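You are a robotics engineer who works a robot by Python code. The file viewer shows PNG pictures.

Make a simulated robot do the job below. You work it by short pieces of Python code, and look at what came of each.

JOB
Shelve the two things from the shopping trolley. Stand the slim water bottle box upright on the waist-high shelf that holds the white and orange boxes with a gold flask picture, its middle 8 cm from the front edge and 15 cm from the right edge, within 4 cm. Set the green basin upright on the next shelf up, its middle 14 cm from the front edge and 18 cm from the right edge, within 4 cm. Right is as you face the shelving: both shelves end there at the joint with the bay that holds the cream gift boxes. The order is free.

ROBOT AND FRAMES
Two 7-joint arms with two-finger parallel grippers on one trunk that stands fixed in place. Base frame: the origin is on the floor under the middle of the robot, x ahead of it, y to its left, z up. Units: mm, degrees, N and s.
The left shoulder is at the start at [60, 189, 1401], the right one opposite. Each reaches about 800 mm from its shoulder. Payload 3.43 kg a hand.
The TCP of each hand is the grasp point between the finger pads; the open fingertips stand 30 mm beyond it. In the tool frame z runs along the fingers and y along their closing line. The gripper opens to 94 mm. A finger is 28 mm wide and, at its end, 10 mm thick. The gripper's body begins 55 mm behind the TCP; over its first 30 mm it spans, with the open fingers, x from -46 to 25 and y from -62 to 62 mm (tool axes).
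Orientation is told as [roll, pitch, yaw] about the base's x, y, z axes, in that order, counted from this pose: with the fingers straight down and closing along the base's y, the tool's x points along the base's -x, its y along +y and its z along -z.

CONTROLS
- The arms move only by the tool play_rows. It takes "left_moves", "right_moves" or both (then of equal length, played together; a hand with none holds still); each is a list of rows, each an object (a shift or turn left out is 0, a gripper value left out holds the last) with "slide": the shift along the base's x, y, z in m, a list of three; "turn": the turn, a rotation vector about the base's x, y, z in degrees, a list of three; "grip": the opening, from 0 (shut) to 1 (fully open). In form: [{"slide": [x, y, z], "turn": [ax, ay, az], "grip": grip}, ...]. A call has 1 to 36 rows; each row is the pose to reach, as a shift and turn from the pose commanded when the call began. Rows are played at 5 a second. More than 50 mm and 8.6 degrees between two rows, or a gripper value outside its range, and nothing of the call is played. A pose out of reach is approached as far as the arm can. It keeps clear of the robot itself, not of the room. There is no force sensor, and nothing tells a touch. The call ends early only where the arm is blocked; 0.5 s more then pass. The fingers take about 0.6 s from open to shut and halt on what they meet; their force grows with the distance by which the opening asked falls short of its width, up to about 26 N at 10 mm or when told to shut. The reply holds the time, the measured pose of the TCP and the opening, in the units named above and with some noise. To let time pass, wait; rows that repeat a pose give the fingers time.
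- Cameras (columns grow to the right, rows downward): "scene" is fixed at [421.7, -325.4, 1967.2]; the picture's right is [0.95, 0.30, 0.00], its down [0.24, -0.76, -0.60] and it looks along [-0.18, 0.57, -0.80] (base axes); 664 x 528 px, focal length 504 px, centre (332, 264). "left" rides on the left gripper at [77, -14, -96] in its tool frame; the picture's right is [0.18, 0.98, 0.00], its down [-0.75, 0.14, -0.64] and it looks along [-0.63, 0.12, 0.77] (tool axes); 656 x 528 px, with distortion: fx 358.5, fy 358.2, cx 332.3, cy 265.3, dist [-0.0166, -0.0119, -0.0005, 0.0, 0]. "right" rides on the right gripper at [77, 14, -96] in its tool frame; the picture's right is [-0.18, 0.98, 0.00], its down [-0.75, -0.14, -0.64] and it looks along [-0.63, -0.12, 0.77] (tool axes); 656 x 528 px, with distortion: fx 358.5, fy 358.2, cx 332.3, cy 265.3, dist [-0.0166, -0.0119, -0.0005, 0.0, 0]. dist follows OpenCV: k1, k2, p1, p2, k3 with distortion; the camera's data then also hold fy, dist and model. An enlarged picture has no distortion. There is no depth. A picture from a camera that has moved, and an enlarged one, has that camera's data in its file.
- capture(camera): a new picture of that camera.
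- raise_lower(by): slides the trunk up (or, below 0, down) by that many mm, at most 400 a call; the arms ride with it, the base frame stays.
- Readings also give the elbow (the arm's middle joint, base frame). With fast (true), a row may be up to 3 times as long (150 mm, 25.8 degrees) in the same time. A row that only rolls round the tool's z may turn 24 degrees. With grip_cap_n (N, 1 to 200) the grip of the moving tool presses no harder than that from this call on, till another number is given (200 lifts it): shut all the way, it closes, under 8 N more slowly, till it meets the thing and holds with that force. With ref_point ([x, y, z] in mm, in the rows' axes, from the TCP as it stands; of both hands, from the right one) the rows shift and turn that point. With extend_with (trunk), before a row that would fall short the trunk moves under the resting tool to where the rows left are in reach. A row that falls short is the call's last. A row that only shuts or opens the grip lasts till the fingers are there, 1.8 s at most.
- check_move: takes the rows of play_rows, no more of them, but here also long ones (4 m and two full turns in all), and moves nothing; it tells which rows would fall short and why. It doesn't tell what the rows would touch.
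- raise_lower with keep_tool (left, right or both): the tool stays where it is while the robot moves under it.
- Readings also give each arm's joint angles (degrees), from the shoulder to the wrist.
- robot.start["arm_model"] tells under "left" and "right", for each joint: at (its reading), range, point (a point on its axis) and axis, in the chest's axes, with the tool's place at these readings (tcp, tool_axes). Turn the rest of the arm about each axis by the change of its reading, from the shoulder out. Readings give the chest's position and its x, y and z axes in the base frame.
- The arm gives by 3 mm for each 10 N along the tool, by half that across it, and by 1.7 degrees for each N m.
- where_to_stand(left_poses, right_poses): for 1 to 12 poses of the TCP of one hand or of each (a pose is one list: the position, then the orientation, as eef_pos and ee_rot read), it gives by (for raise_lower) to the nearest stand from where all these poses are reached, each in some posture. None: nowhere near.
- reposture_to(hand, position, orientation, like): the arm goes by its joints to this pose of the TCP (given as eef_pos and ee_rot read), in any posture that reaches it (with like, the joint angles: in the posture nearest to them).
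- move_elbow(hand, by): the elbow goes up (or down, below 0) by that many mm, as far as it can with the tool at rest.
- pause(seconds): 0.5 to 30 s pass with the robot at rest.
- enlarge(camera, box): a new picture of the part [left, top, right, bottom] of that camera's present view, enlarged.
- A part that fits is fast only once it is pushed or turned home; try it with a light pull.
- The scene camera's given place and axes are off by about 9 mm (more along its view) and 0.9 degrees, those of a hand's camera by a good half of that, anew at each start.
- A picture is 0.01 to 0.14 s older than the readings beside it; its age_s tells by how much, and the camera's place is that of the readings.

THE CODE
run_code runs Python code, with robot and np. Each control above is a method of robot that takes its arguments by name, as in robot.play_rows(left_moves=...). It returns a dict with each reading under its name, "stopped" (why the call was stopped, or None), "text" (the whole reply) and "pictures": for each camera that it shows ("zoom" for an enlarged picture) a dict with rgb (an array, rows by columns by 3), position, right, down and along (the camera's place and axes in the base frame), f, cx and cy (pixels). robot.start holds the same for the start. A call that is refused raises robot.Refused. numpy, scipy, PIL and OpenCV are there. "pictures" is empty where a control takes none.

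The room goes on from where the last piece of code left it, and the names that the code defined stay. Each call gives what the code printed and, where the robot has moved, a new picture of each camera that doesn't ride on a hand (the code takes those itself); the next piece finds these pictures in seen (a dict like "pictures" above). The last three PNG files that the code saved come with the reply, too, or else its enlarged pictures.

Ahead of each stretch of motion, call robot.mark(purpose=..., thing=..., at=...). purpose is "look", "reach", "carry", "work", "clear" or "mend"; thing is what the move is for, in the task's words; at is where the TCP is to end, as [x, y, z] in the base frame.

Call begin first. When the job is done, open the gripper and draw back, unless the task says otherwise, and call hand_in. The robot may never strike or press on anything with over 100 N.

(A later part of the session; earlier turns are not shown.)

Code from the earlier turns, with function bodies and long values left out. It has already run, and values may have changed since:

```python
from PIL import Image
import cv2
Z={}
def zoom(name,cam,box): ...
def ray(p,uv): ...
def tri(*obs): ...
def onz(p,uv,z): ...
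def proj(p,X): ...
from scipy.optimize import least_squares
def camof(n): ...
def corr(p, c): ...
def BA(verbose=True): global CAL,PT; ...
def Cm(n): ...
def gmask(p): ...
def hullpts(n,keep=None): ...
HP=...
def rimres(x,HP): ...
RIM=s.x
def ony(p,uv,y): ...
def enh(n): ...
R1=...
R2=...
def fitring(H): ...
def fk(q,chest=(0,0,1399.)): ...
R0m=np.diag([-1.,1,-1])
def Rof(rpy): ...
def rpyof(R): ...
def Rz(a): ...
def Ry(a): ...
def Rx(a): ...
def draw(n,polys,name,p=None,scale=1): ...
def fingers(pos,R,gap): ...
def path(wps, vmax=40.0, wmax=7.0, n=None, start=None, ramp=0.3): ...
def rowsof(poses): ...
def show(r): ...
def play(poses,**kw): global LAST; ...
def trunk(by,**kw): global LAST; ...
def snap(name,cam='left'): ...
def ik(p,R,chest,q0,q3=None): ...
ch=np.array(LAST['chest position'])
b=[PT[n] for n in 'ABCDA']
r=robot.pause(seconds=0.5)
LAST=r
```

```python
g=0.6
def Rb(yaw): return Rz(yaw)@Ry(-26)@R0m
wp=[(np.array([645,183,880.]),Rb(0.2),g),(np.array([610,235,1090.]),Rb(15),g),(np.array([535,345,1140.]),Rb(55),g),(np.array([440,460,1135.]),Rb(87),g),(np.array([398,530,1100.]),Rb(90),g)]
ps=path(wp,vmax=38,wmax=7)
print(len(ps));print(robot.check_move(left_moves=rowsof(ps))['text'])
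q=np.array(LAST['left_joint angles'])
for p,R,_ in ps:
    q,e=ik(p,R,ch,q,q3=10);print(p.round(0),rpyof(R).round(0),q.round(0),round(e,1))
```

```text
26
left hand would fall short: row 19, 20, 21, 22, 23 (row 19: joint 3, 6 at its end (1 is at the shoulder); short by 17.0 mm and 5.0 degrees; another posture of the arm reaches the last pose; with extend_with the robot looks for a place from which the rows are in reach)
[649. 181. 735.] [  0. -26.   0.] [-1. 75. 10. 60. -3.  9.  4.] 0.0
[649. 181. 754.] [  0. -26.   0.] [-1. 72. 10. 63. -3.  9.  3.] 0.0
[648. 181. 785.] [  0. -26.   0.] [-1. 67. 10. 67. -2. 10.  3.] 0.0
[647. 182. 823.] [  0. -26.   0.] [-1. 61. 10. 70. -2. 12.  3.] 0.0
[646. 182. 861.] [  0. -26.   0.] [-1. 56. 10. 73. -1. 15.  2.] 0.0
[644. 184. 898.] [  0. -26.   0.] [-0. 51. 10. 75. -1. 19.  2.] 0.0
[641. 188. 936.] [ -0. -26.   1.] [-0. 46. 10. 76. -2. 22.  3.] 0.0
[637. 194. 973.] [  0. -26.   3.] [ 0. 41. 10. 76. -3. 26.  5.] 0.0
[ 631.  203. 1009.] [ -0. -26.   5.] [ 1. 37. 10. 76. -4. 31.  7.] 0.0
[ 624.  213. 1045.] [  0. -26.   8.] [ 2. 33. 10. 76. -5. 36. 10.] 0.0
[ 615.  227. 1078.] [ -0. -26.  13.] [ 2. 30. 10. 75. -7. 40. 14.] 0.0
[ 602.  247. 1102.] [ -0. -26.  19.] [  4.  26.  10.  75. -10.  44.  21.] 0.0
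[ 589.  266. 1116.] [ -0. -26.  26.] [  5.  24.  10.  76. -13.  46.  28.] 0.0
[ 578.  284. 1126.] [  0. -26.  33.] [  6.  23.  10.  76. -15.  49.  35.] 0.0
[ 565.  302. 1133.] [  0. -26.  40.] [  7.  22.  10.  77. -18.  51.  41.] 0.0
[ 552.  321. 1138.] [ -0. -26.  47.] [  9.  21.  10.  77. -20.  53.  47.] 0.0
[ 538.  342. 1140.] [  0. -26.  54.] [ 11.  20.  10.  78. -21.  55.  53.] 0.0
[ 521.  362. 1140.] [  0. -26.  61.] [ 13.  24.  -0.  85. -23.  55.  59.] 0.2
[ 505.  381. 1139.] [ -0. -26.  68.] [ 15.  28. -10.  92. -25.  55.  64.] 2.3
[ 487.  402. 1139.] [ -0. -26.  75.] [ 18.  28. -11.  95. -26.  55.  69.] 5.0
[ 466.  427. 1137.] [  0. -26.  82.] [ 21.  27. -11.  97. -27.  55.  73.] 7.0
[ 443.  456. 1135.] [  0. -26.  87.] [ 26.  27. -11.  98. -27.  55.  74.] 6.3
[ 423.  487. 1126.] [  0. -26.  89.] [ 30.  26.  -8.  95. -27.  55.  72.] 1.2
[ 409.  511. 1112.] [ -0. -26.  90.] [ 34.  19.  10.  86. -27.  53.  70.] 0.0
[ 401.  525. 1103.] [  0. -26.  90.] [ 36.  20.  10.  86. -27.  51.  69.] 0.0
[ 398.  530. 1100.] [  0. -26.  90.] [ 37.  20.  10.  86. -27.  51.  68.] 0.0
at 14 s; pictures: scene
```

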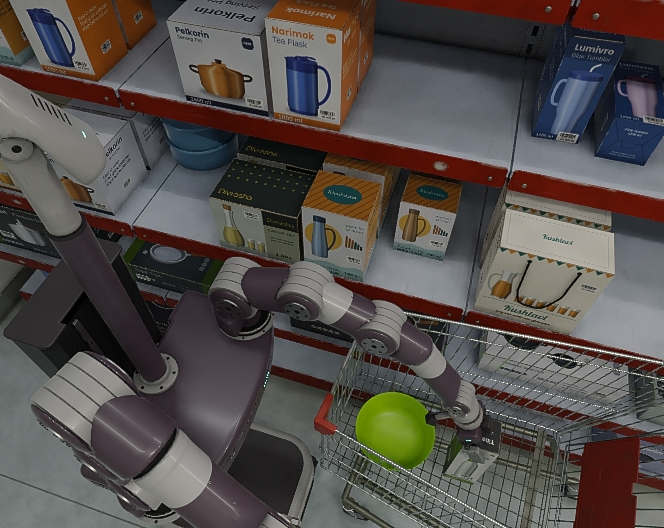

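```python
Gmeas=np.array(LAST['left_eef_pos'])
robot.mark(purpose='carry',thing='slim water bottle box',at=[398,532,1085])
trunk(150)
snap('L5')
zoom('s_g4','scene',[400,340,550,490])
wp=[(np.array([618,225,1075.]),Rb(13),g),(np.array([535,345,1140.]),Rb(55),g),(np.array([440,460,1135.]),Rb(87),g),(np.array([398,530,1100.]),Rb(90),g)]
ps=path(wp,vmax=38,wmax=7)
print(len(ps));print(robot.check_move(left_moves=rowsof(ps))['text'])
```

```text
{'stopped': None, 'time_s': 15.9, 'left_eef_pos': [645.0, 180.4, 876.6], 'left_ee_rot': [-0.1, -25.9, 0.3], 'left_finger_gap': 86.9, 'left_joint angles': [-1.0, 68.2, 30.4, 43.0, -2.2, 12.4, 3.3], 'left_elbow': [359.3, 183.5, 1254.7], 'chest position': [3.3, -0.8, 1251.8], 'right_eef_pos': [314.9, -253.5, 1218.7]}
aim [648.7 180.6 878.6]
s_g4 (528, 664, 3) {'position': array([ 421.7, -325.4, 1967.2]), 'right': array([0.9539, 0.3001, 0.    ]), 'down': array([ 0.2404, -0.7641, -0.5987]), 'along': array([-0.1797,  0.5711, -0.801 ]), 'f': 1772.6, 'cx': -171.4, 'cy': -267.5, 'age_s': 0.092}
22
every row is in reach
at 16 s; pictures: scene, L5.png, s_g4.png
```

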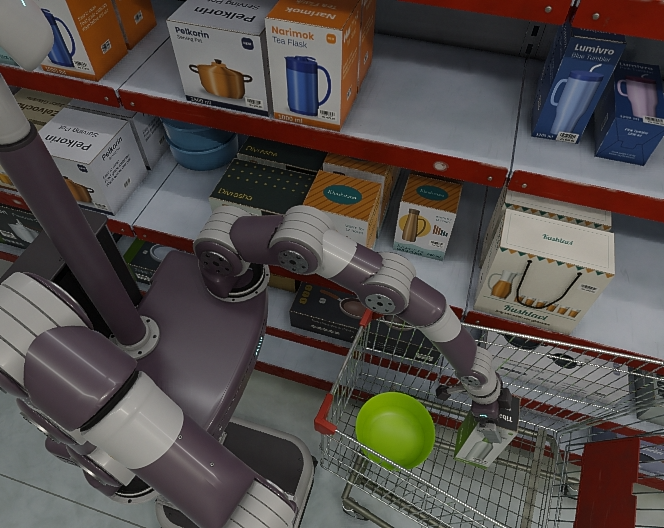

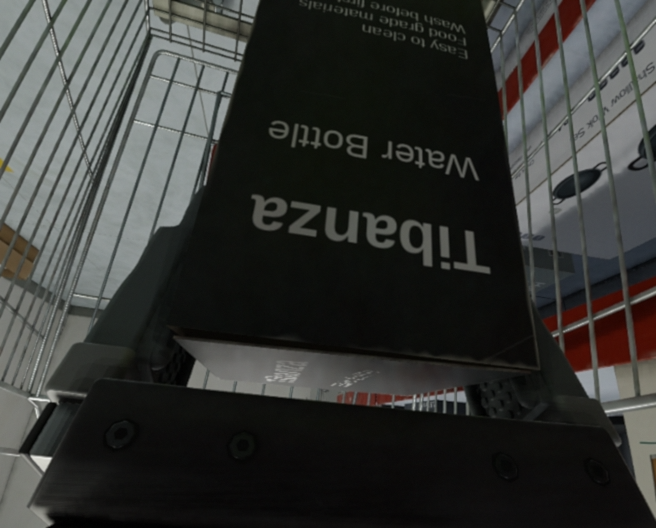

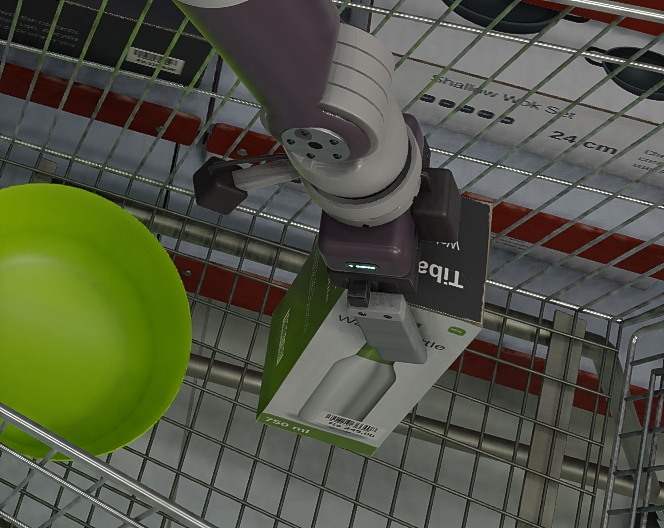

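```python
play(ps)
snap('L6')
zoom('s_p1','scene',[330,130,530,330])
pm=np.array(LAST['left_eef_pos']);Rm=Rof(LAST['left_ee_rot'])
Rgm=Rof([0,-25.8,0.3])
loc={n:Rgm.T@(PT[n]-Gmeas) for n in['A','B','C','D','A0','D0','C0']}
loc['B0']=loc['A0']+loc['C0']-loc['D0']
cur={n:pm+Rm@v for n,v in loc.items()}
print({n:v.round(0) for n,v in cur.items()})
draw('s_p1',[([cur[n] for n in['A','B','C','D','A']],(255,255,0)),([cur[n] for n in['A','A0','D0','D']],(255,255,0)),([cur[n] for n in['D0','C0','C']],(255,255,0))],'sp1o.png')
```

```text
{'stopped': None, 'time_s': 21.4, 'left_eef_pos': [395.1, 530.2, 1099.4], 'left_ee_rot': [0.1, -26.0, 89.8], 'left_finger_gap': 86.9, 'left_joint angles': [36.9, 15.2, 47.5, 71.2, -37.1, 35.5, 81.7], 'left_elbow': [218.5, 309.9, 1448.9], 'chest position': [1.1, 0.5, 1252.1], 'right_eef_pos': [313.8, -252.9, 1219.0]}
aim [ 398.  530. 1100.] [  0. -26.  90.]
s_p1 (528, 664, 3) {'position': array([ 421.7, -325.4, 1967.2]), 'right': array([0.9539, 0.3001, 0.    ]), 'down': array([ 0.2404, -0.7641, -0.5987]), 'along': array([-0.1797,  0.5711, -0.801 ]), 'f': 1329.4, 'cx': 73.3, 'cy': 353.8, 'age_s': 0.125}
{'A': array([ 354.,  493., 1127.]), 'B': array([ 354.,  575., 1127.]), 'C': array([ 437.,  574., 1128.]), 'D': array([ 436.,  493., 1127.]), 'A0': array([353., 493., 858.]), 'D0': array([436., 493., 858.]), 'C0': array([437., 576., 858.]), 'B0': array([354., 576., 858.])}
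at 21 s; pictures: scene, L6.png, s_p1.png, sp1o.png
```

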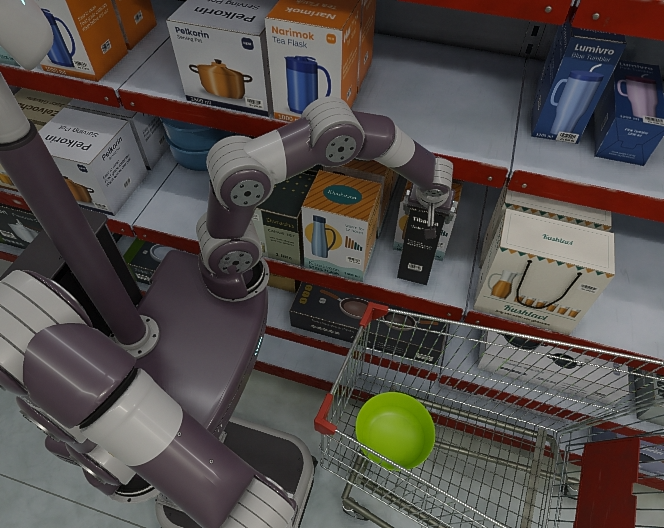

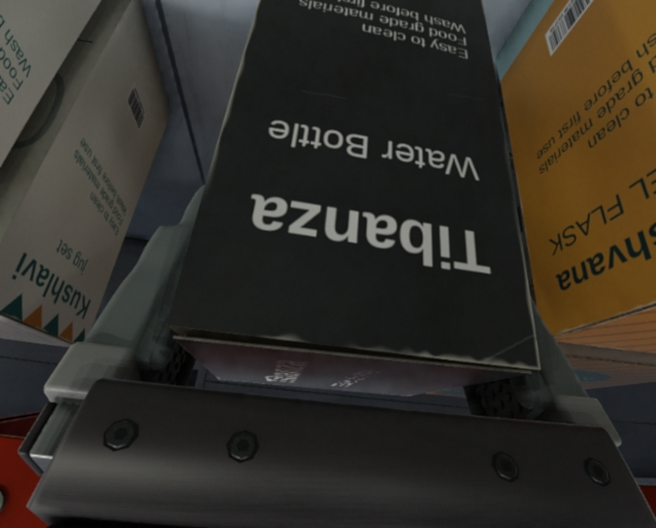

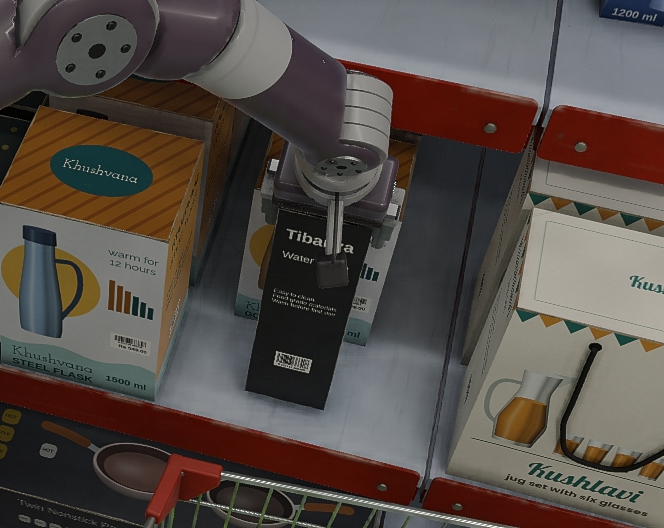

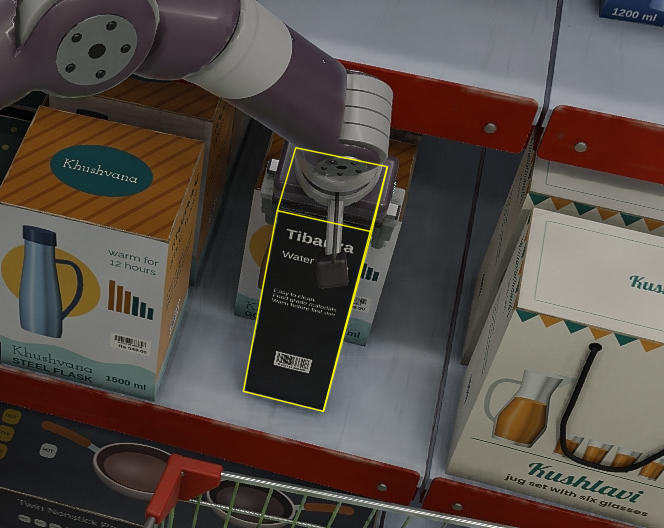

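```python
zs=PT['gbl'][2]
print('edge',[onz(Cm('s_p1'),uv,zs) for uv in[(0,364),(160,406),(410,473)]],'joint',[onz(Cm('s_p1'),uv,zs) for uv in[(427,474),(455,300)]])
ps=path([(np.array([400,532,1084.5]),Rb(90.2),g)],vmax=8,n=5)
play(ps)
snap('L7')
zoom('s_p2','scene',[380,200,470,300])
```

```text
edge [array([ 99.6, 461.2, 844.7]), array([274.7, 459.1, 844.7]), array([533.1, 454.4, 844.7])] joint [array([549.4, 458.3, 844.7]), array([547.1, 692.8, 844.7])]
{'stopped': None, 'time_s': 22.6, 'left_eef_pos': [398.1, 530.5, 1085.0], 'left_ee_rot': [-0.1, -26.3, 89.9], 'left_finger_gap': 86.9, 'left_joint angles': [36.7, 16.9, 48.6, 70.0, -38.7, 34.3, 83.7], 'left_elbow': [223.0, 310.9, 1436.3], 'chest position': [1.4, 0.8, 1251.6], 'right_eef_pos': [314.2, -253.4, 1219.7]}
aim [ 400.   532.  1084.5] [  0.  -26.   90.2]
s_p2 (528, 664, 3) {'position': array([ 421.7, -325.4, 1967.2]), 'right': array([0.9539, 0.3001, 0.    ]), 'down': array([ 0.2404, -0.7641, -0.5987]), 'along': array([-0.1797,  0.5711, -0.801 ]), 'f': 2658.8, 'cx': -159.0, 'cy': 337.9, 'age_s': 0.065}
at 23 s; pictures: scene, L7.png, s_p2.png
```

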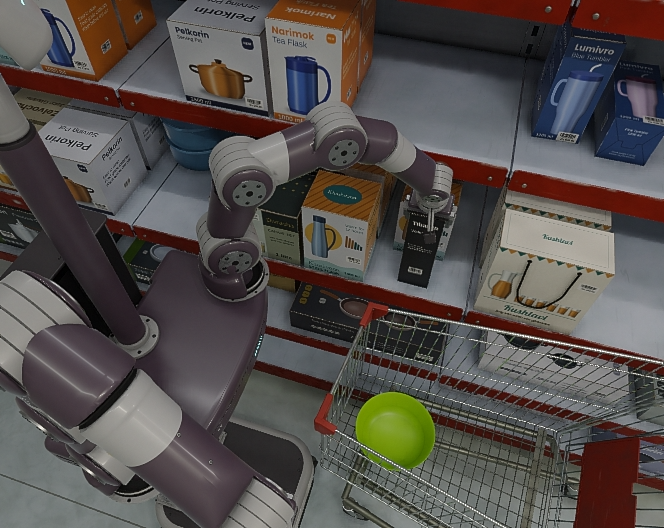

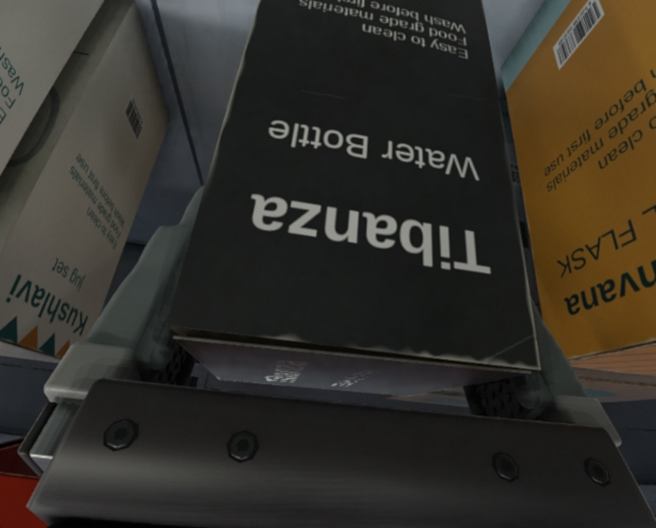

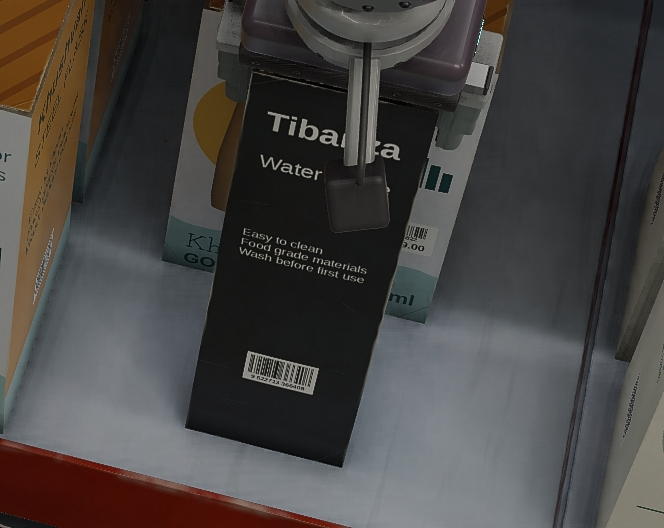

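```python
s=least_squares(rimres,RIM,args=(HP,),loss='soft_l1');RIM=s.x;print('rim',RIM.round(1));fitring(R1);fitring(R2)
railF=[PT['T3']+(PT['T3']-PT['T1'])*0.3,PT['T1']+(PT['T1']-PT['T3'])*0.3]
zr=PT['T1'][2]
railP=[onz(Cm('s_rt'),uv,zr) for uv in[(30,22),(660,149)]];print(railF,railP)
flP=[onz(Cm('s_rt'),uv,PT['D0'][2]) for uv in[(0,183),(415,303)]];print(flP)
def segd(a,b,c,d):
    t=np.linspace(0,1,60)[:,None];A=a+(b-a)*t;u=d-c
    s=np.clip((A-c)@u/(u@u),0,1)[:,None];return np.linalg.norm(A-c-s*u,axis=1).min()
def Rbas(phi,al):
    # tool y along the outward normal, body leaning outward by al; camera on the clockwise side
    n=np.array([np.cos(np.radians(phi)),np.sin(np.radians(phi)),0]);a=np.radians(al)
    z=-(np.sin(a)*n+np.cos(a)*np.array([0,0,1.]));y=-(np.cos(a)*n-np.sin(a)*np.array([0,0,1.]))
    return np.stack([np.cross(y,z),y,z],1)
def basgrasp(phi,dep=10):
    n=np.array([np.cos(np.radians(phi)),np.sin(np.radians(phi)),0])
    return np.array([RIM[0],RIM[1],RIM[2]-dep])+n*(RIM[3]-2-dep*np.tan(np.radians(23)))
print(Rbas(48,13).round(2),rpyof(Rbas(48,13)))
for phi,al in[(45,10),(50,13),(50,16),(55,13),(55,16)]:
  for cz in(940,965,990):
    G=basgrasp(phi);R=Rbas(phi,al);out=[]
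    for q3 in(5,25):
        q,e=ik(G,R,np.array([2,0,cz]),[14,80,q3,40,0,50,120]);pts,_,_=fk(q,np.array([2,0,cz]))
        cl=min(segd(pts[i],pts[i+1],*railF) for i in range(1,5))
        out.append((q.round(0).tolist(),round(e,1),round(cl)))
    print(phi,al,cz,'wrist',pts[5].round(0),out)
```

```text
rim [448.2 200.5 555.8 111.8]
fixed centre [506.73439397  88.94060429] 0.7277214504167667
free [447.36242823 200.80399327 507.47498208  88.74349949] 0.592608106670211
fixed centre [487.51424259  67.62337651] 1.9228917718051832
free [447.47903703 203.97781163 485.24569364  66.90082115] 1.4652711759862915
[array([275.43456851,  61.03242662, 858.43961005]), array([309.24566096, 377.41819627, 857.77010275])] [array([360.1, 390.7, 857.9]), array([1021.7,  433.9,  857.9])]
[array([360.5, 366.2, 485.8]), array([906.5, 364.1, 485.8])]
[[ 0.74 -0.65 -0.15]
 [-0.67 -0.72 -0.17]
 [ 0.    0.22 -0.97]] [ 13.   0. 138.]
45 10 940 wrist [548. 300. 748.] [([13.0, 79.0, 5.0, 61.0, 8.0, 43.0, 116.0], np.float64(0.0), 101), ([13.0, 72.0, 25.0, 45.0, 7.0, 47.0, 117.0], np.float64(0.0), 96)]
45 10 965 wrist [548. 300. 748.] [([13.0, 84.0, 5.0, 57.0, 8.0, 43.0, 116.0], np.float64(0.0), 106), ([13.0, 77.0, 25.0, 40.0, 7.0, 47.0, 117.0], np.float64(0.0), 97)]
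45 10 990 wrist [548. 300. 748.] [([13.0, 89.0, 5.0, 51.0, 8.0, 44.0, 116.0], np.float64(0.0), 107), ([13.0, 82.0, 25.0, 33.0, 7.0, 49.0, 117.0], np.float64(0.0), 93)]
50 13 940 wrist [546. 316. 746.] [([15.0, 80.0, 5.0, 60.0, 10.0, 46.0, 117.0], np.float64(0.0), 98), ([15.0, 72.0, 25.0, 44.0, 10.0, 50.0, 118.0], np.float64(0.0), 92)]
50 13 965 wrist [546. 316. 746.] [([15.0, 85.0, 5.0, 55.0, 10.0, 46.0, 117.0], np.float64(0.0), 102), ([15.0, 77.0, 25.0, 38.0, 10.0, 50.0, 118.0], np.float64(0.0), 92)]
50 13 990 wrist [546. 316. 746.] [([15.0, 90.0, 5.0, 49.0, 10.0, 47.0, 117.0], np.float64(0.0), 103), ([15.0, 83.0, 25.0, 31.0, 9.0, 52.0, 119.0], np.float64(0.0), 86)]
50 16 940 wrist [552. 324. 743.] [([15.0, 82.0, 5.0, 56.0, 12.0, 51.0, 116.0], np.float64(0.0), 89), ([15.0, 75.0, 23.0, 40.0, 11.0, 55.0, 117.0], np.float64(0.0), 82)]
50 16 965 wrist [552. 324. 743.] [([15.0, 87.0, 5.0, 50.0, 11.0, 52.0, 116.0], np.float64(0.0), 92), ([15.0, 81.0, 21.0, 37.0, 11.0, 55.0, 117.0], np.float64(0.0), 84)]
50 16 990 wrist [552. 324. 743.] [([15.0, 92.0, 5.0, 44.0, 11.0, 53.0, 117.0], np.float64(0.0), 91), ([15.0, 89.0, 15.0, 35.0, 11.0, 55.0, 117.0], np.float64(0.1), 84)]
55 13 940 wrist [535. 325. 746.] [([16.0, 79.0, 5.0, 63.0, 12.0, 44.0, 120.0], np.float64(0.0), 103), ([16.0, 71.0, 25.0, 48.0, 11.0, 47.0, 121.0], np.float64(0.0), 98)]
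55 13 965 wrist [535. 325. 746.] [([16.0, 83.0, 5.0, 59.0, 12.0, 44.0, 120.0], np.float64(0.0), 108), ([16.0, 76.0, 25.0, 43.0, 11.0, 47.0, 121.0], np.float64(0.0), 99)]
55 13 990 wrist [535. 325. 746.] [([16.0, 88.0, 5.0, 53.0, 12.0, 44.0, 120.0], np.float64(0.0), 109), ([16.0, 81.0, 25.0, 36.0, 11.0, 49.0, 121.0], np.float64(0.0), 95)]
55 16 940 wrist [541. 333. 743.] [([17.0, 81.0, 5.0, 59.0, 13.0, 48.0, 118.0], np.float64(0.0), 95), ([17.0, 73.0, 25.0, 43.0, 12.0, 52.0, 119.0], np.float64(0.0), 88)]
55 16 965 wrist [541. 333. 743.] [([17.0, 85.0, 5.0, 55.0, 13.0, 49.0, 118.0], np.float64(0.0), 99), ([17.0, 78.0, 25.0, 38.0, 12.0, 53.0, 120.0], np.float64(0.0), 87)]
55 16 990 wrist [541. 333. 743.] [([17.0, 90.0, 5.0, 49.0, 13.0, 50.0, 119.0], np.float64(0.0), 99), ([17.0, 84.0, 25.0, 30.0, 12.0, 54.0, 120.0], np.float64(0.0), 81)]
at 23 s; pictures: none, as the robot has not moved
```

```python
PHI,AL=52,13
Rq=Rbas(PHI,AL);nq=np.array([np.cos(np.radians(PHI)),np.sin(np.radians(PHI)),0])
Gq=np.array([RIM[0],RIM[1],RIM[2]-13])+102.9*nq
DROP=-266
preq=Gq-68*Rq[:,2];hi=preq-[0,0,DROP];print(Gq,preq,hi)
p0=np.array([399.5,531.5,1083.5]);Rr=Rb(90.1)
rel=[(p0,Rr,g),(p0,Rr,1.0)]
zt=Rr[:,2]
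back=path([(p0-50*zt,Rr,1.),(p0-85*zt,Rr,1.),(np.array([415,425,1175.]),Rz(94)@Ry(-28)@R0m,1.),(np.array([475,325,1090.]),Rz(115)@Ry(-18)@R0m,0.75),(np.array([515,296,960.]),Rz(136)@Ry(-3)@Rx(6)@R0m,0.58),(hi,Rq,0.55)],start=(p0,Rr,1.),vmax=36,wmax=7)
print(len(back));print(robot.check_move(left_moves=rowsof(rel+back))['text'])
ch=np.array(LAST['chest position']);q=np.array(LAST['left_joint angles'])
for p,R,gg in back:
    q,e=ik(p,R,ch,q,q3=25);print(p.round(0),rpyof(R).round(0),round(gg,2),q.round(0),round(e,1))
```

```text
[511.50218586 281.57290619 542.81308593] [520.91975732 293.62684798 609.07025034] [520.91975732 293.62684798 875.07025034]
18
every row is in reach
[ 400.  529. 1089.] [ -0. -26.  90.] 1.0 [ 36.  28.  25.  88. -44.  31.  90.] 0.0
[ 400.  521. 1105.] [ -0. -26.  90.] 1.0 [ 36.  25.  25.  89. -42.  32.  89.] 0.0
[ 400.  508. 1132.] [ -0. -26.  90.] 1.0 [ 34.  21.  25.  90. -39.  36.  86.] 0.0
[ 400.  490. 1162.] [  0. -26.  90.] 1.0 [ 32.  16.  25.  91. -36.  39.  85.] 0.0
[ 406.  456. 1172.] [  0. -27.  92.] 1.0 [ 26.  14.  25.  93. -38.  43.  92.] 0.0
[ 416.  422. 1175.] [ -0. -28.  94.] 1.0 [ 21.  13.  25.  93. -38.  47. 100.] 0.0
[ 430.  391. 1164.] [ -0. -27.  99.] 0.96 [ 16.  16.  25.  91. -36.  50. 106.] 0.0
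[ 445.  365. 1144.] [ -0. -24. 104.] 0.9 [ 13.  20.  25.  88. -32.  52. 112.] 0.0
[ 460.  343. 1120.] [ -0. -22. 109.] 0.82 [ 11.  25.  25.  84. -27.  52. 116.] 0.0
[ 474.  326. 1092.] [ -0. -18. 115.] 0.75 [ 10.  30.  25.  79. -22.  52. 119.] 0.0
[ 487.  315. 1063.] [  1. -15. 120.] 0.7 [ 10.  36.  25.  75. -17.  52. 122.] 0.0
[ 498.  307. 1033.] [  2. -11. 126.] 0.65 [ 11.  41.  25.  71. -11.  50. 123.] 0.0
[ 508.  300. 1000.] [  4.  -7. 131.] 0.61 [ 12.  46.  25.  67.  -5.  49. 123.] 0.0
[514. 296. 965.] [  6.  -3. 136.] 0.58 [ 13.  52.  25.  62.   0.  47. 122.] 0.0
[518. 295. 929.] [  8.  -1. 139.] 0.56 [ 15.  59.  25.  57.   5.  47. 121.] 0.0
[520. 294. 899.] [ 11.  -0. 141.] 0.55 [ 15.  65.  25.  50.   8.  49. 120.] 0.0
[521. 294. 881.] [ 12.  -0. 142.] 0.55 [ 16.  69.  25.  45.   9.  51. 119.] 0.0
[521. 294. 875.] [ 13.   0. 142.] 0.55 [ 16.  70.  25.  43.  10.  52. 119.] 0.0
at 23 s; pictures: scene
```

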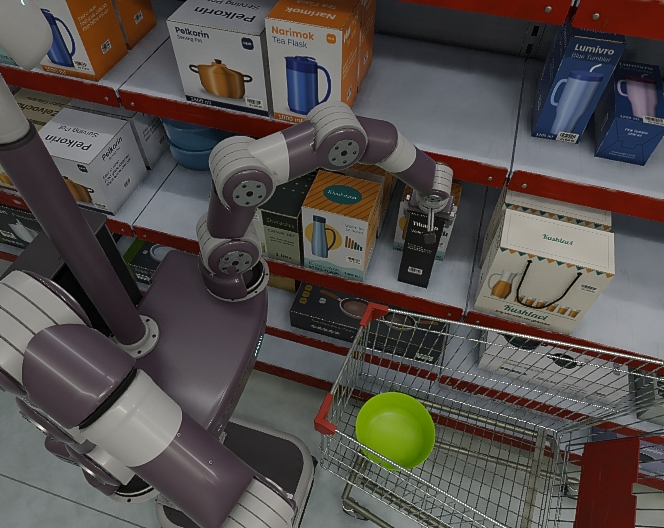

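```python
pc=p0-100*zt
robot.mark(purpose='clear',thing='slim water bottle box',at=pc.round(0).tolist())
play(rel+path([(pc,Rr,1.)],start=(p0,Rr,1.),vmax=26))
snap('L8')
zoom('s_p3','scene',[350,170,500,320])
```

```text
{'stopped': None, 'time_s': 24.9, 'left_eef_pos': [396.2, 488.1, 1175.2], 'left_ee_rot': [0.2, -26.0, 90.1], 'left_finger_gap': 93.7, 'left_joint angles': [31.8, 4.9, 43.8, 77.1, -32.2, 44.6, 79.8], 'left_elbow': [191.4, 272.7, 1486.7], 'chest position': [1.5, 1.0, 1251.5], 'right_eef_pos': [314.3, -253.2, 1219.7]}
aim [ 399.6  487.7 1173.4] [ -0.  -26.   90.1]
s_p3 (528, 664, 3) {'position': array([ 421.7, -325.4, 1967.2]), 'right': array([0.9539, 0.3001, 0.    ]), 'down': array([ 0.2404, -0.7641, -0.5987]), 'along': array([-0.1797,  0.5711, -0.801 ]), 'f': 1772.6, 'cx': 4.6, 'cy': 330.9, 'age_s': 0.108}
at 25 s; pictures: scene, L8.png, s_p3.png
```

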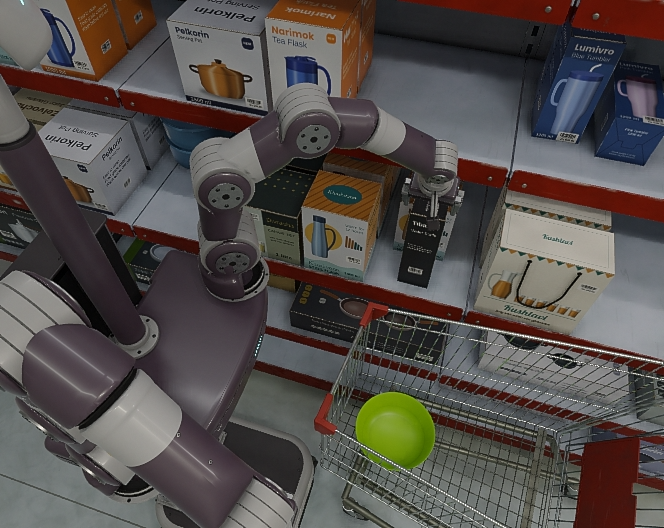

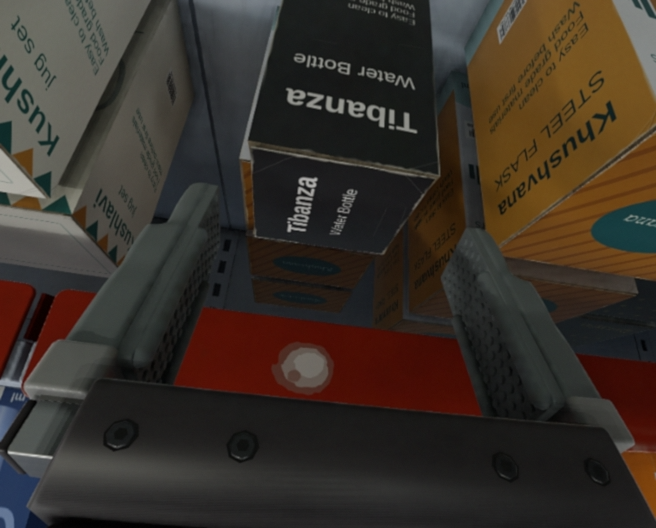

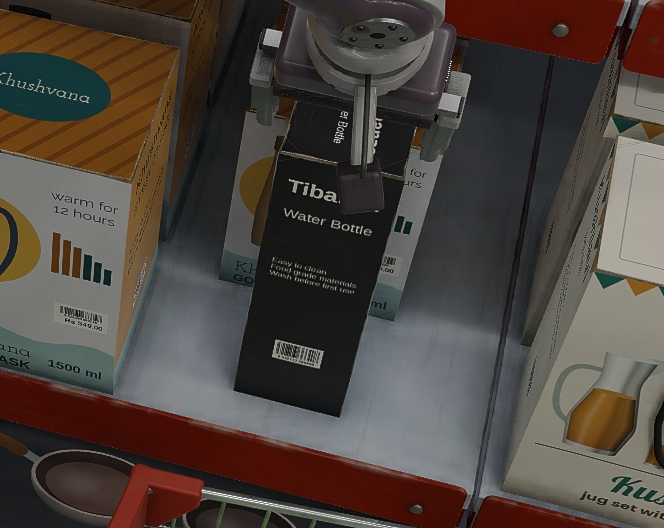

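```python
a_,b_=[onz(Cm('s_p3'),uv,zs) for uv in[(234,391),(340,417)]];print('box front foot',a_,b_)
print('edge',[onz(Cm('s_p3'),uv,zs) for uv in[(0,369),(240,431),(455,486)]],'joint',onz(Cm('s_p3'),(480,470),zs))
print('sticker',tri((Cm('L8'),(304,367)),(Cm('s_sh1'),(383,91)),(Cm('l_sh'),(433,405))))
print('beam bottom',[ony(Cm('L8'),uv,592) for uv in[(205,308),(450,338)]],'joint',ony(Cm('L8'),(42,295),592))
robot.mark(purpose='reach',thing='green basin',at=Gq.round(0).tolist())
back=path([(np.array([415,420,1178.]),Rz(95)@Ry(-28)@R0m,1.),(np.array([475,325,1090.]),Rz(115)@Ry(-18)@R0m,0.75),(np.array([515,296,960.]),Rz(136)@Ry(-3)@Rx(6)@R0m,0.58),(hi,Rq,0.55)],vmax=38,wmax=7)
t=robot.check_move(left_moves=rowsof(back))['text'];print(t)
if 'every row' in t:
    play(back);snap('L9')
    th=np.linspace(0,2*np.pi,100)
    rim=[np.array([RIM[0]+RIM[3]*np.cos(t),RIM[1]+RIM[3]*np.sin(t),RIM[2]]) for t in th]
    draw('L9',[(rim,(255,0,0))]+[(f,(0,255,255)) for f in fingers(Gq,Rq,52)],'L9o.png',scale=2)
```

```text
box front foot [356.7 494.1 844.7] [439.9 494.4 844.7]
edge [array([177.1, 460.2, 844.7]), array([369.4, 458.8, 844.7]), array([533.6, 458.1, 844.7])] joint [549.4 477.9 844.7]
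sticker (array([ 397.2,  591.6, 1185.4]), [1.5, 1.6, 2.4])
beam bottom [array([ 460.2,  592. , 1159.1]), array([ 305. ,  592. , 1158.8])] joint [ 550.8  592.  1163.9]
every row is in reach
{'stopped': None, 'time_s': 28.9, 'left_eef_pos': [519.1, 291.5, 874.3], 'left_ee_rot': [12.9, 0.0, 141.8], 'left_finger_gap': 51.6, 'left_joint angles': [15.9, 70.5, 22.7, 47.4, 9.8, 50.2, 119.0], 'left_elbow': [352.7, 271.8, 1263.7], 'chest position': [1.8, 0.1, 1252.2], 'right_eef_pos': [314.3, -253.4, 1219.6]}
aim [520.9 293.6 875.1] [ 13.   0. 142.]
at 29 s; pictures: scene, L9.png, L9o.png
```

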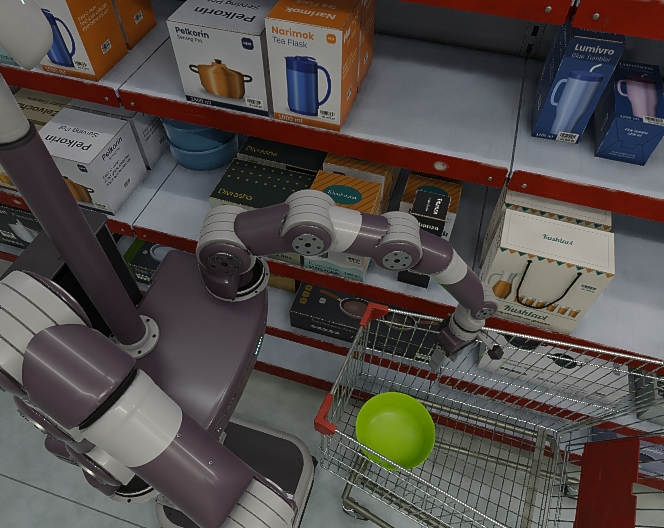

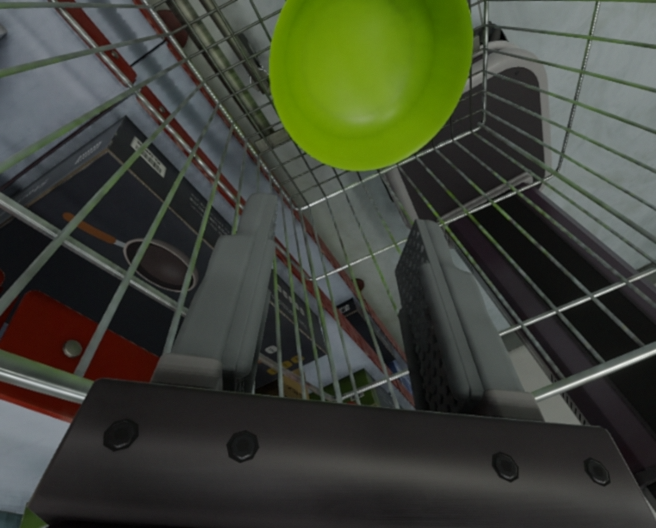

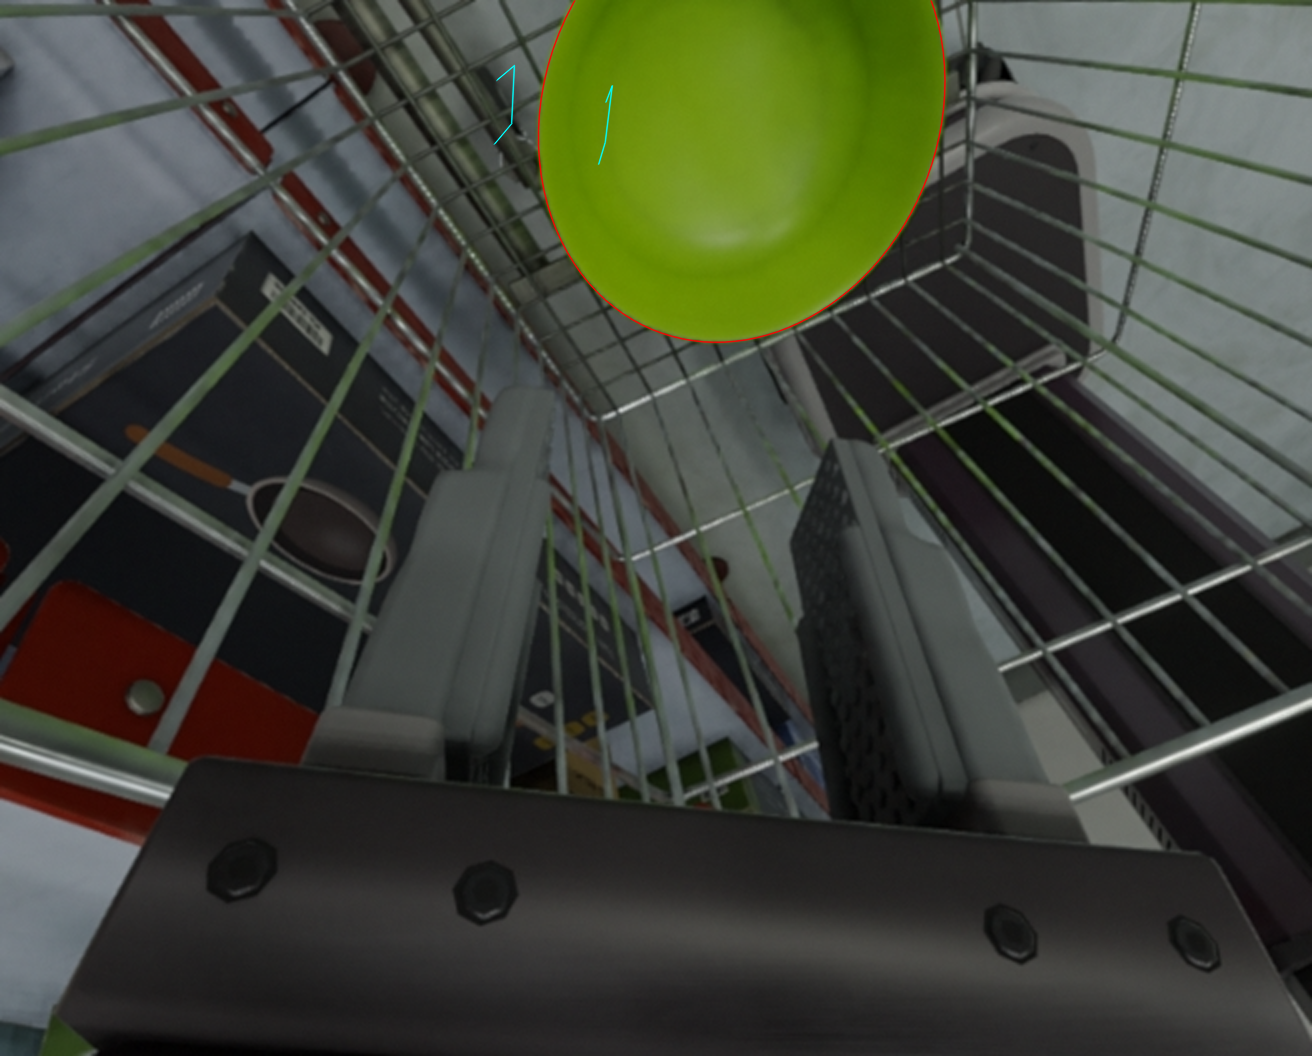

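```python
print('side rail',[onz(Cm('L9'),uv,zr) for uv in[(0,373),(80,393)]],'front rail',[onz(Cm('L9'),uv,zr) for uv in[(540,395),(655,349)]])
print('floor edge',[onz(Cm('L9'),uv,486) for uv in[(150,8),(235,125),(298,209),(483,126)]])
pts,tc,T=fk(LAST['left_joint angles'],np.array(LAST['chest position'])+[0,0,DROP])
clF=min(segd(pts[i],pts[i+1],*railF) for i in range(1,5));clP=min(segd(pts[i],pts[i+1],*railP) for i in range(1,6))
print(pts.round(0),clF,clP)
if clF>90 and clP>70:
    trunk(DROP);snap('L10')
    draw('L10',[(rim,(255,0,0))]+[(f,(0,255,255)) for f in fingers(Gq,Rq,52)],'L10o.png',scale=2)
    zoom('s_q1','scene',[280,290,520,490])
```

```text
side rail [array([547.8, 426. , 857.9]), array([518.6, 418.8, 857.9])] front rail [array([284.7, 224.1, 857.9]), array([272.4, 129.7, 857.9])]
floor edge [array([602.3, 369.1, 486. ]), array([461. , 370.4, 486. ]), array([306.5, 369.2, 486. ]), array([270.5,  67.6, 486. ])]
[[  61.  188.  887.]
 [  61.  189.  987.]
 [ 205.  229. 1040.]
 [ 356.  272.  996.]
 [ 434.  295.  952.]
 [ 547.  327.  810.]
 [ 537.  315.  741.]] 148.32594005663515 83.04412337807065
{'stopped': None, 'time_s': 32.7, 'left_eef_pos': [518.5, 292.6, 608.9], 'left_ee_rot': [12.9, 0.0, 141.8], 'left_finger_gap': 51.6, 'left_joint angles': [15.9, 70.7, 23.0, 46.7, 9.7, 50.4, 119.1], 'left_elbow': [354.1, 275.1, 998.7], 'chest position': [1.5, 0.1, 988.9], 'right_eef_pos': [314.3, -253.5, 955.1]}
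aim [520.9 293.6 609.1]
s_q1 (528, 664, 3) {'position': array([ 421.7, -325.4, 1967.2]), 'right': array([0.9539, 0.3001, 0.    ]), 'down': array([ 0.2404, -0.7641, -0.5987]), 'along': array([-0.1797,  0.5711, -0.801 ]), 'f': 1329.4, 'cx': 152.5, 'cy': -68.6, 'age_s': 0.111}
at 33 s; pictures: scene, L10.png, L10o.png, s_q1.png
```

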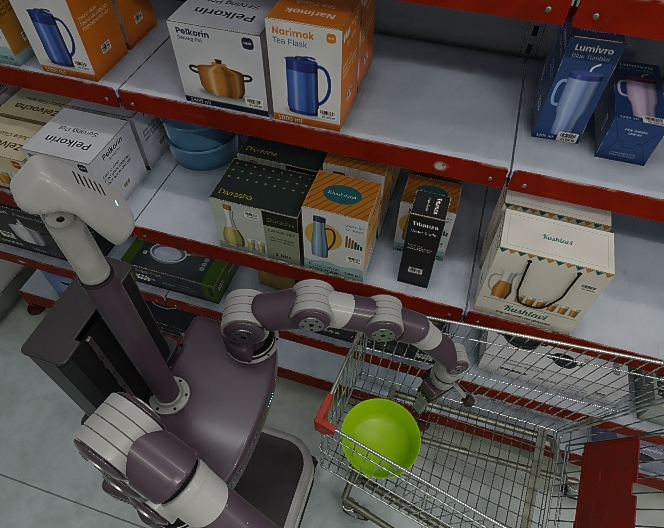

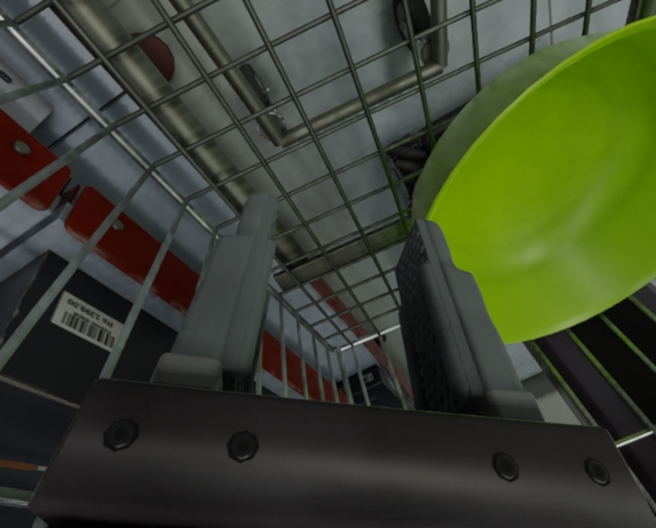

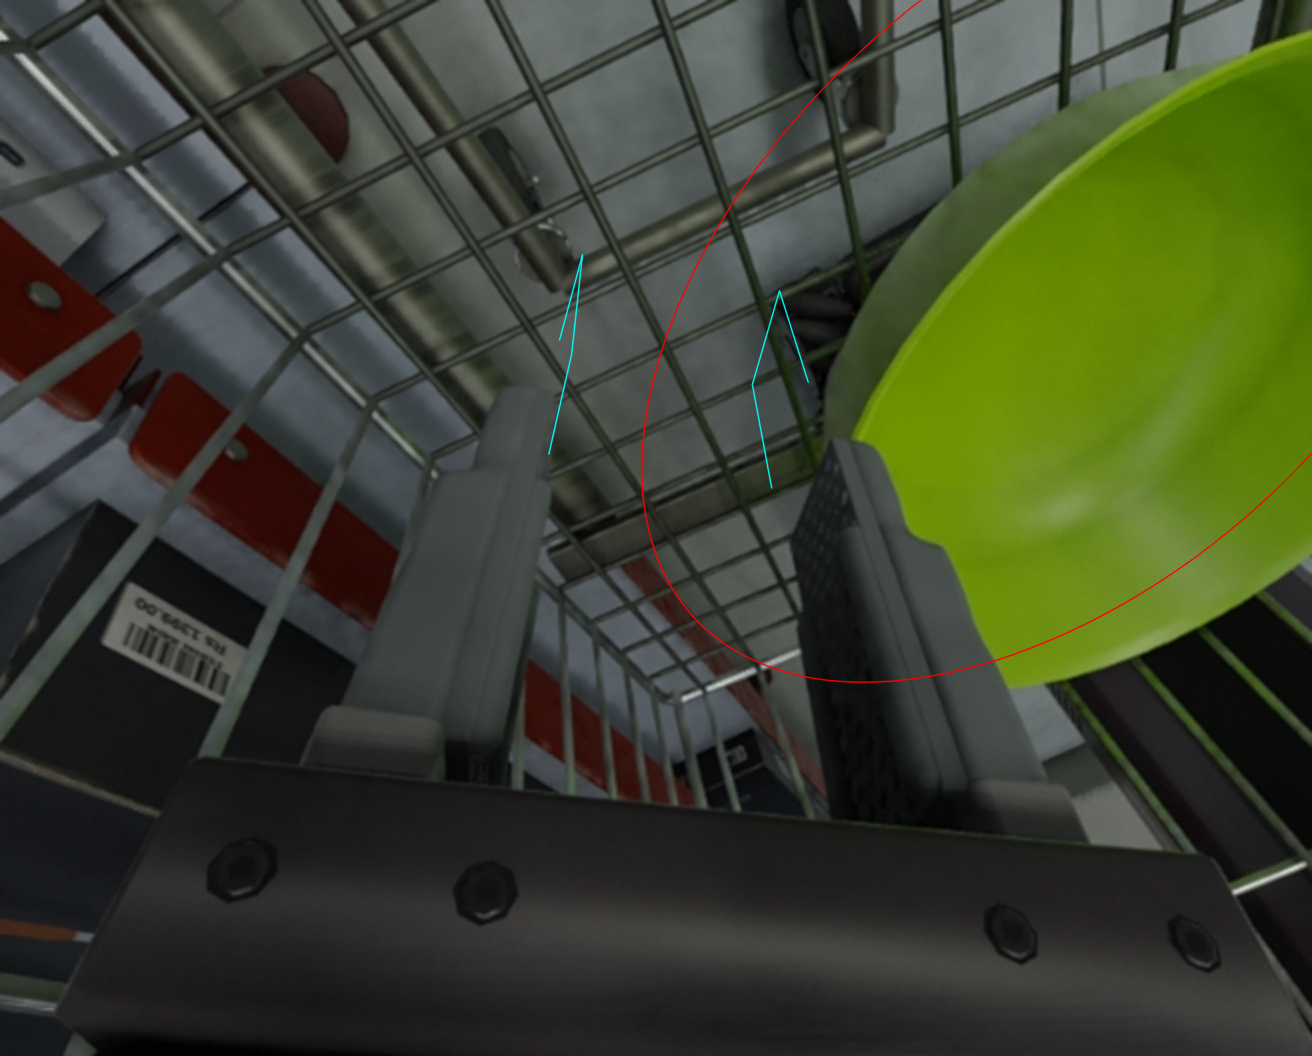

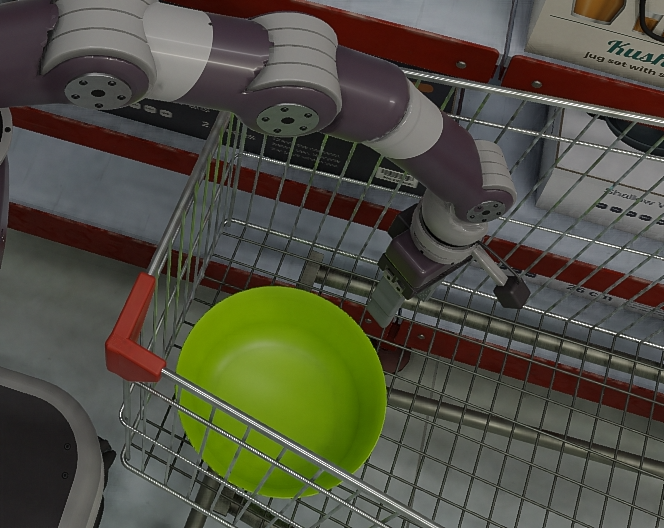

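```python
Z['S10']=seen['scene']
zoom('s_q2','scene',[325,380,445,495])
snap('r10','right')
HP2={'s_q2':hullpts('s_q2'),'L10':None}
m=gmask(Z['L10']);hsv=cv2.cvtColor(Z['L10']['rgb'],cv2.COLOR_RGB2HSV)
m=((m>0)&(hsv[...,1]>200)&(hsv[...,2]>85)).astype(np.uint8)
cs,_=cv2.findContours(m,cv2.RETR_EXTERNAL,cv2.CHAIN_APPROX_NONE);c=max(cs,key=len)[:,0]
c=c[(c[:,0]<650)&((c[:,1]<212)|(c[:,0]>515))][::8];HP2['L10']=c
def rimres2(x,HP):
    r=[];nrm=np.array([x[3],x[4],1.]);nrm/=np.linalg.norm(nrm)
    for n,h in HP.items():
        p=Cm(n)
        for uv in h:
            o,d=ray(p,uv);X=o+d*((x[:3]-o)@nrm)/(d@nrm)
            r.append(np.linalg.norm(X-x[:3])-RIM[3])
    return np.array(r)
s=least_squares(rimres2,[410,170,556,0,0],args=(HP2,),loss='soft_l1');print(s.x.round(3),np.abs(s.fun).mean(),np.abs(s.fun).max());RIM2=s.x
def circ(x,r=None):
    nrm=np.array([x[3],x[4],1.]);nrm/=np.linalg.norm(nrm);a=np.cross([0,1,0],nrm);a/=np.linalg.norm(a);b=np.cross(nrm,a)
    return [x[:3]+(r or RIM[3])*(np.cos(t)*a+np.sin(t)*b) for t in th]
draw('L10',[(circ(RIM2),(255,0,0))],'L10o.png');draw('s_q2',[(circ(RIM2),(255,0,0)),(rim,(0,0,255))],'sq2o.png')
d=np.abs(Z['S10']['rgb'].astype(float)-Z['S0']['rgb']).mean(2)
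Image.fromarray(np.clip(d*3,0,255).astype(np.uint8)).save('diff.png')
```

```text
s_q2 (528, 664, 3) {'position': array([ 421.7, -325.4, 1967.2]), 'right': array([0.9539, 0.3001, 0.    ]), 'down': array([ 0.2404, -0.7641, -0.5987]), 'along': array([-0.1797,  0.5711, -0.801 ]), 'f': 2312.0, 'cx': 88.7, 'cy': -532.6, 'age_s': 0.111}
[ 4.12343e+02  1.68442e+02  5.57018e+02 -7.50000e-02 -1.30000e-02] 20.447638462754696 108.31291656976792
at 33 s; pictures: L10o.png, sq2o.png, diff.png
```

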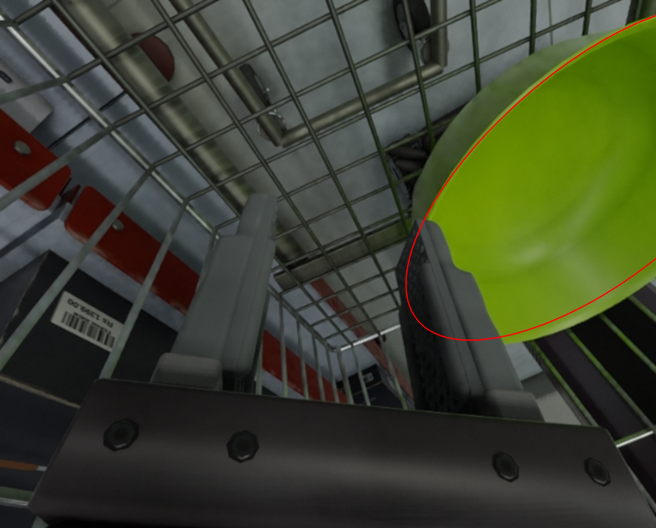

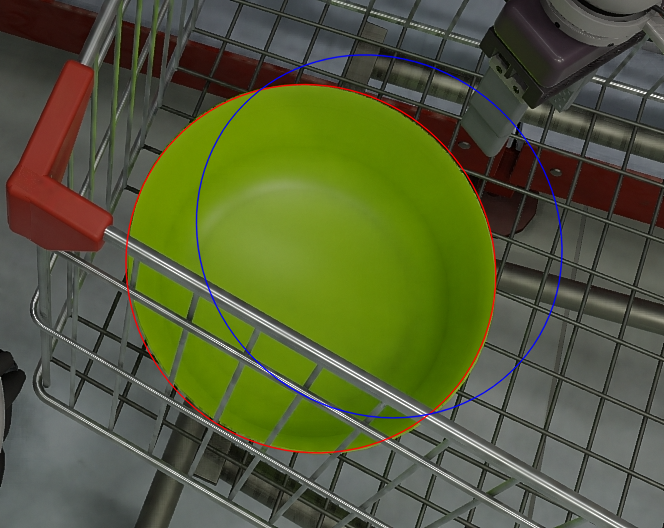

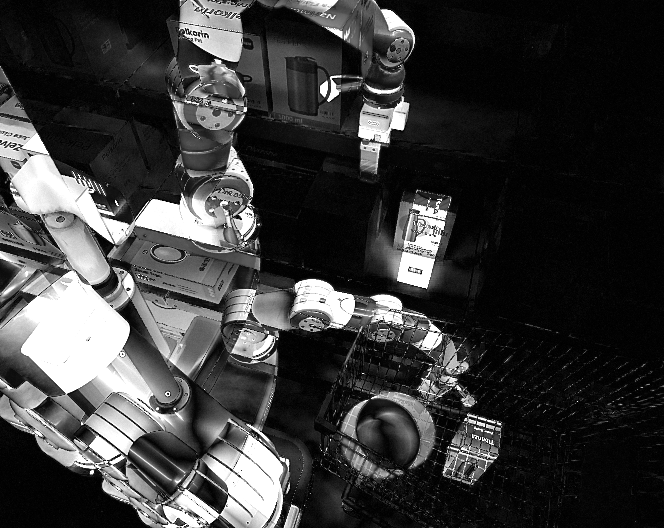

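```python
snap('L10');zoom('s_q2','scene',[325,380,445,495])
zoom('l_q2','left',[400,0,656,360])
h=hullpts('s_q2');print(len(h))
draw('s_q2',[],'tmp.png');im=np.array(Image.open('tmp.png'))
for u in h: cv2.circle(im,tuple(int(v) for v in u),2,(255,0,0),-1)
Image.fromarray(im).save('sq2o.png')
snap('r10','right')
Image.fromarray(Z['l_q2']['rgb']).save('l_q2.png')
```

```text
s_q2 (528, 664, 3) {'position': array([ 421.7, -325.4, 1967.2]), 'right': array([0.9539, 0.3001, 0.    ]), 'down': array([ 0.2404, -0.7641, -0.5987]), 'along': array([-0.1797,  0.5711, -0.801 ]), 'f': 2312.0, 'cx': 88.7, 'cy': -532.6, 'age_s': 0.111}
l_q2 (527, 656, 3) {'position': array([601. , 273.3, 698.5]), 'right': array([-0.448 , -0.8665,  0.22  ]), 'down': array([-0.5887,  0.4711,  0.6567]), 'along': array([-0.6728,  0.1647, -0.7213]), 'f': 501.3, 'cx': 163.4, 'cy': 391.0, 'age_s': 0.029}
77
at 33 s; pictures: sq2o.png, r10.png, l_q2.png
```

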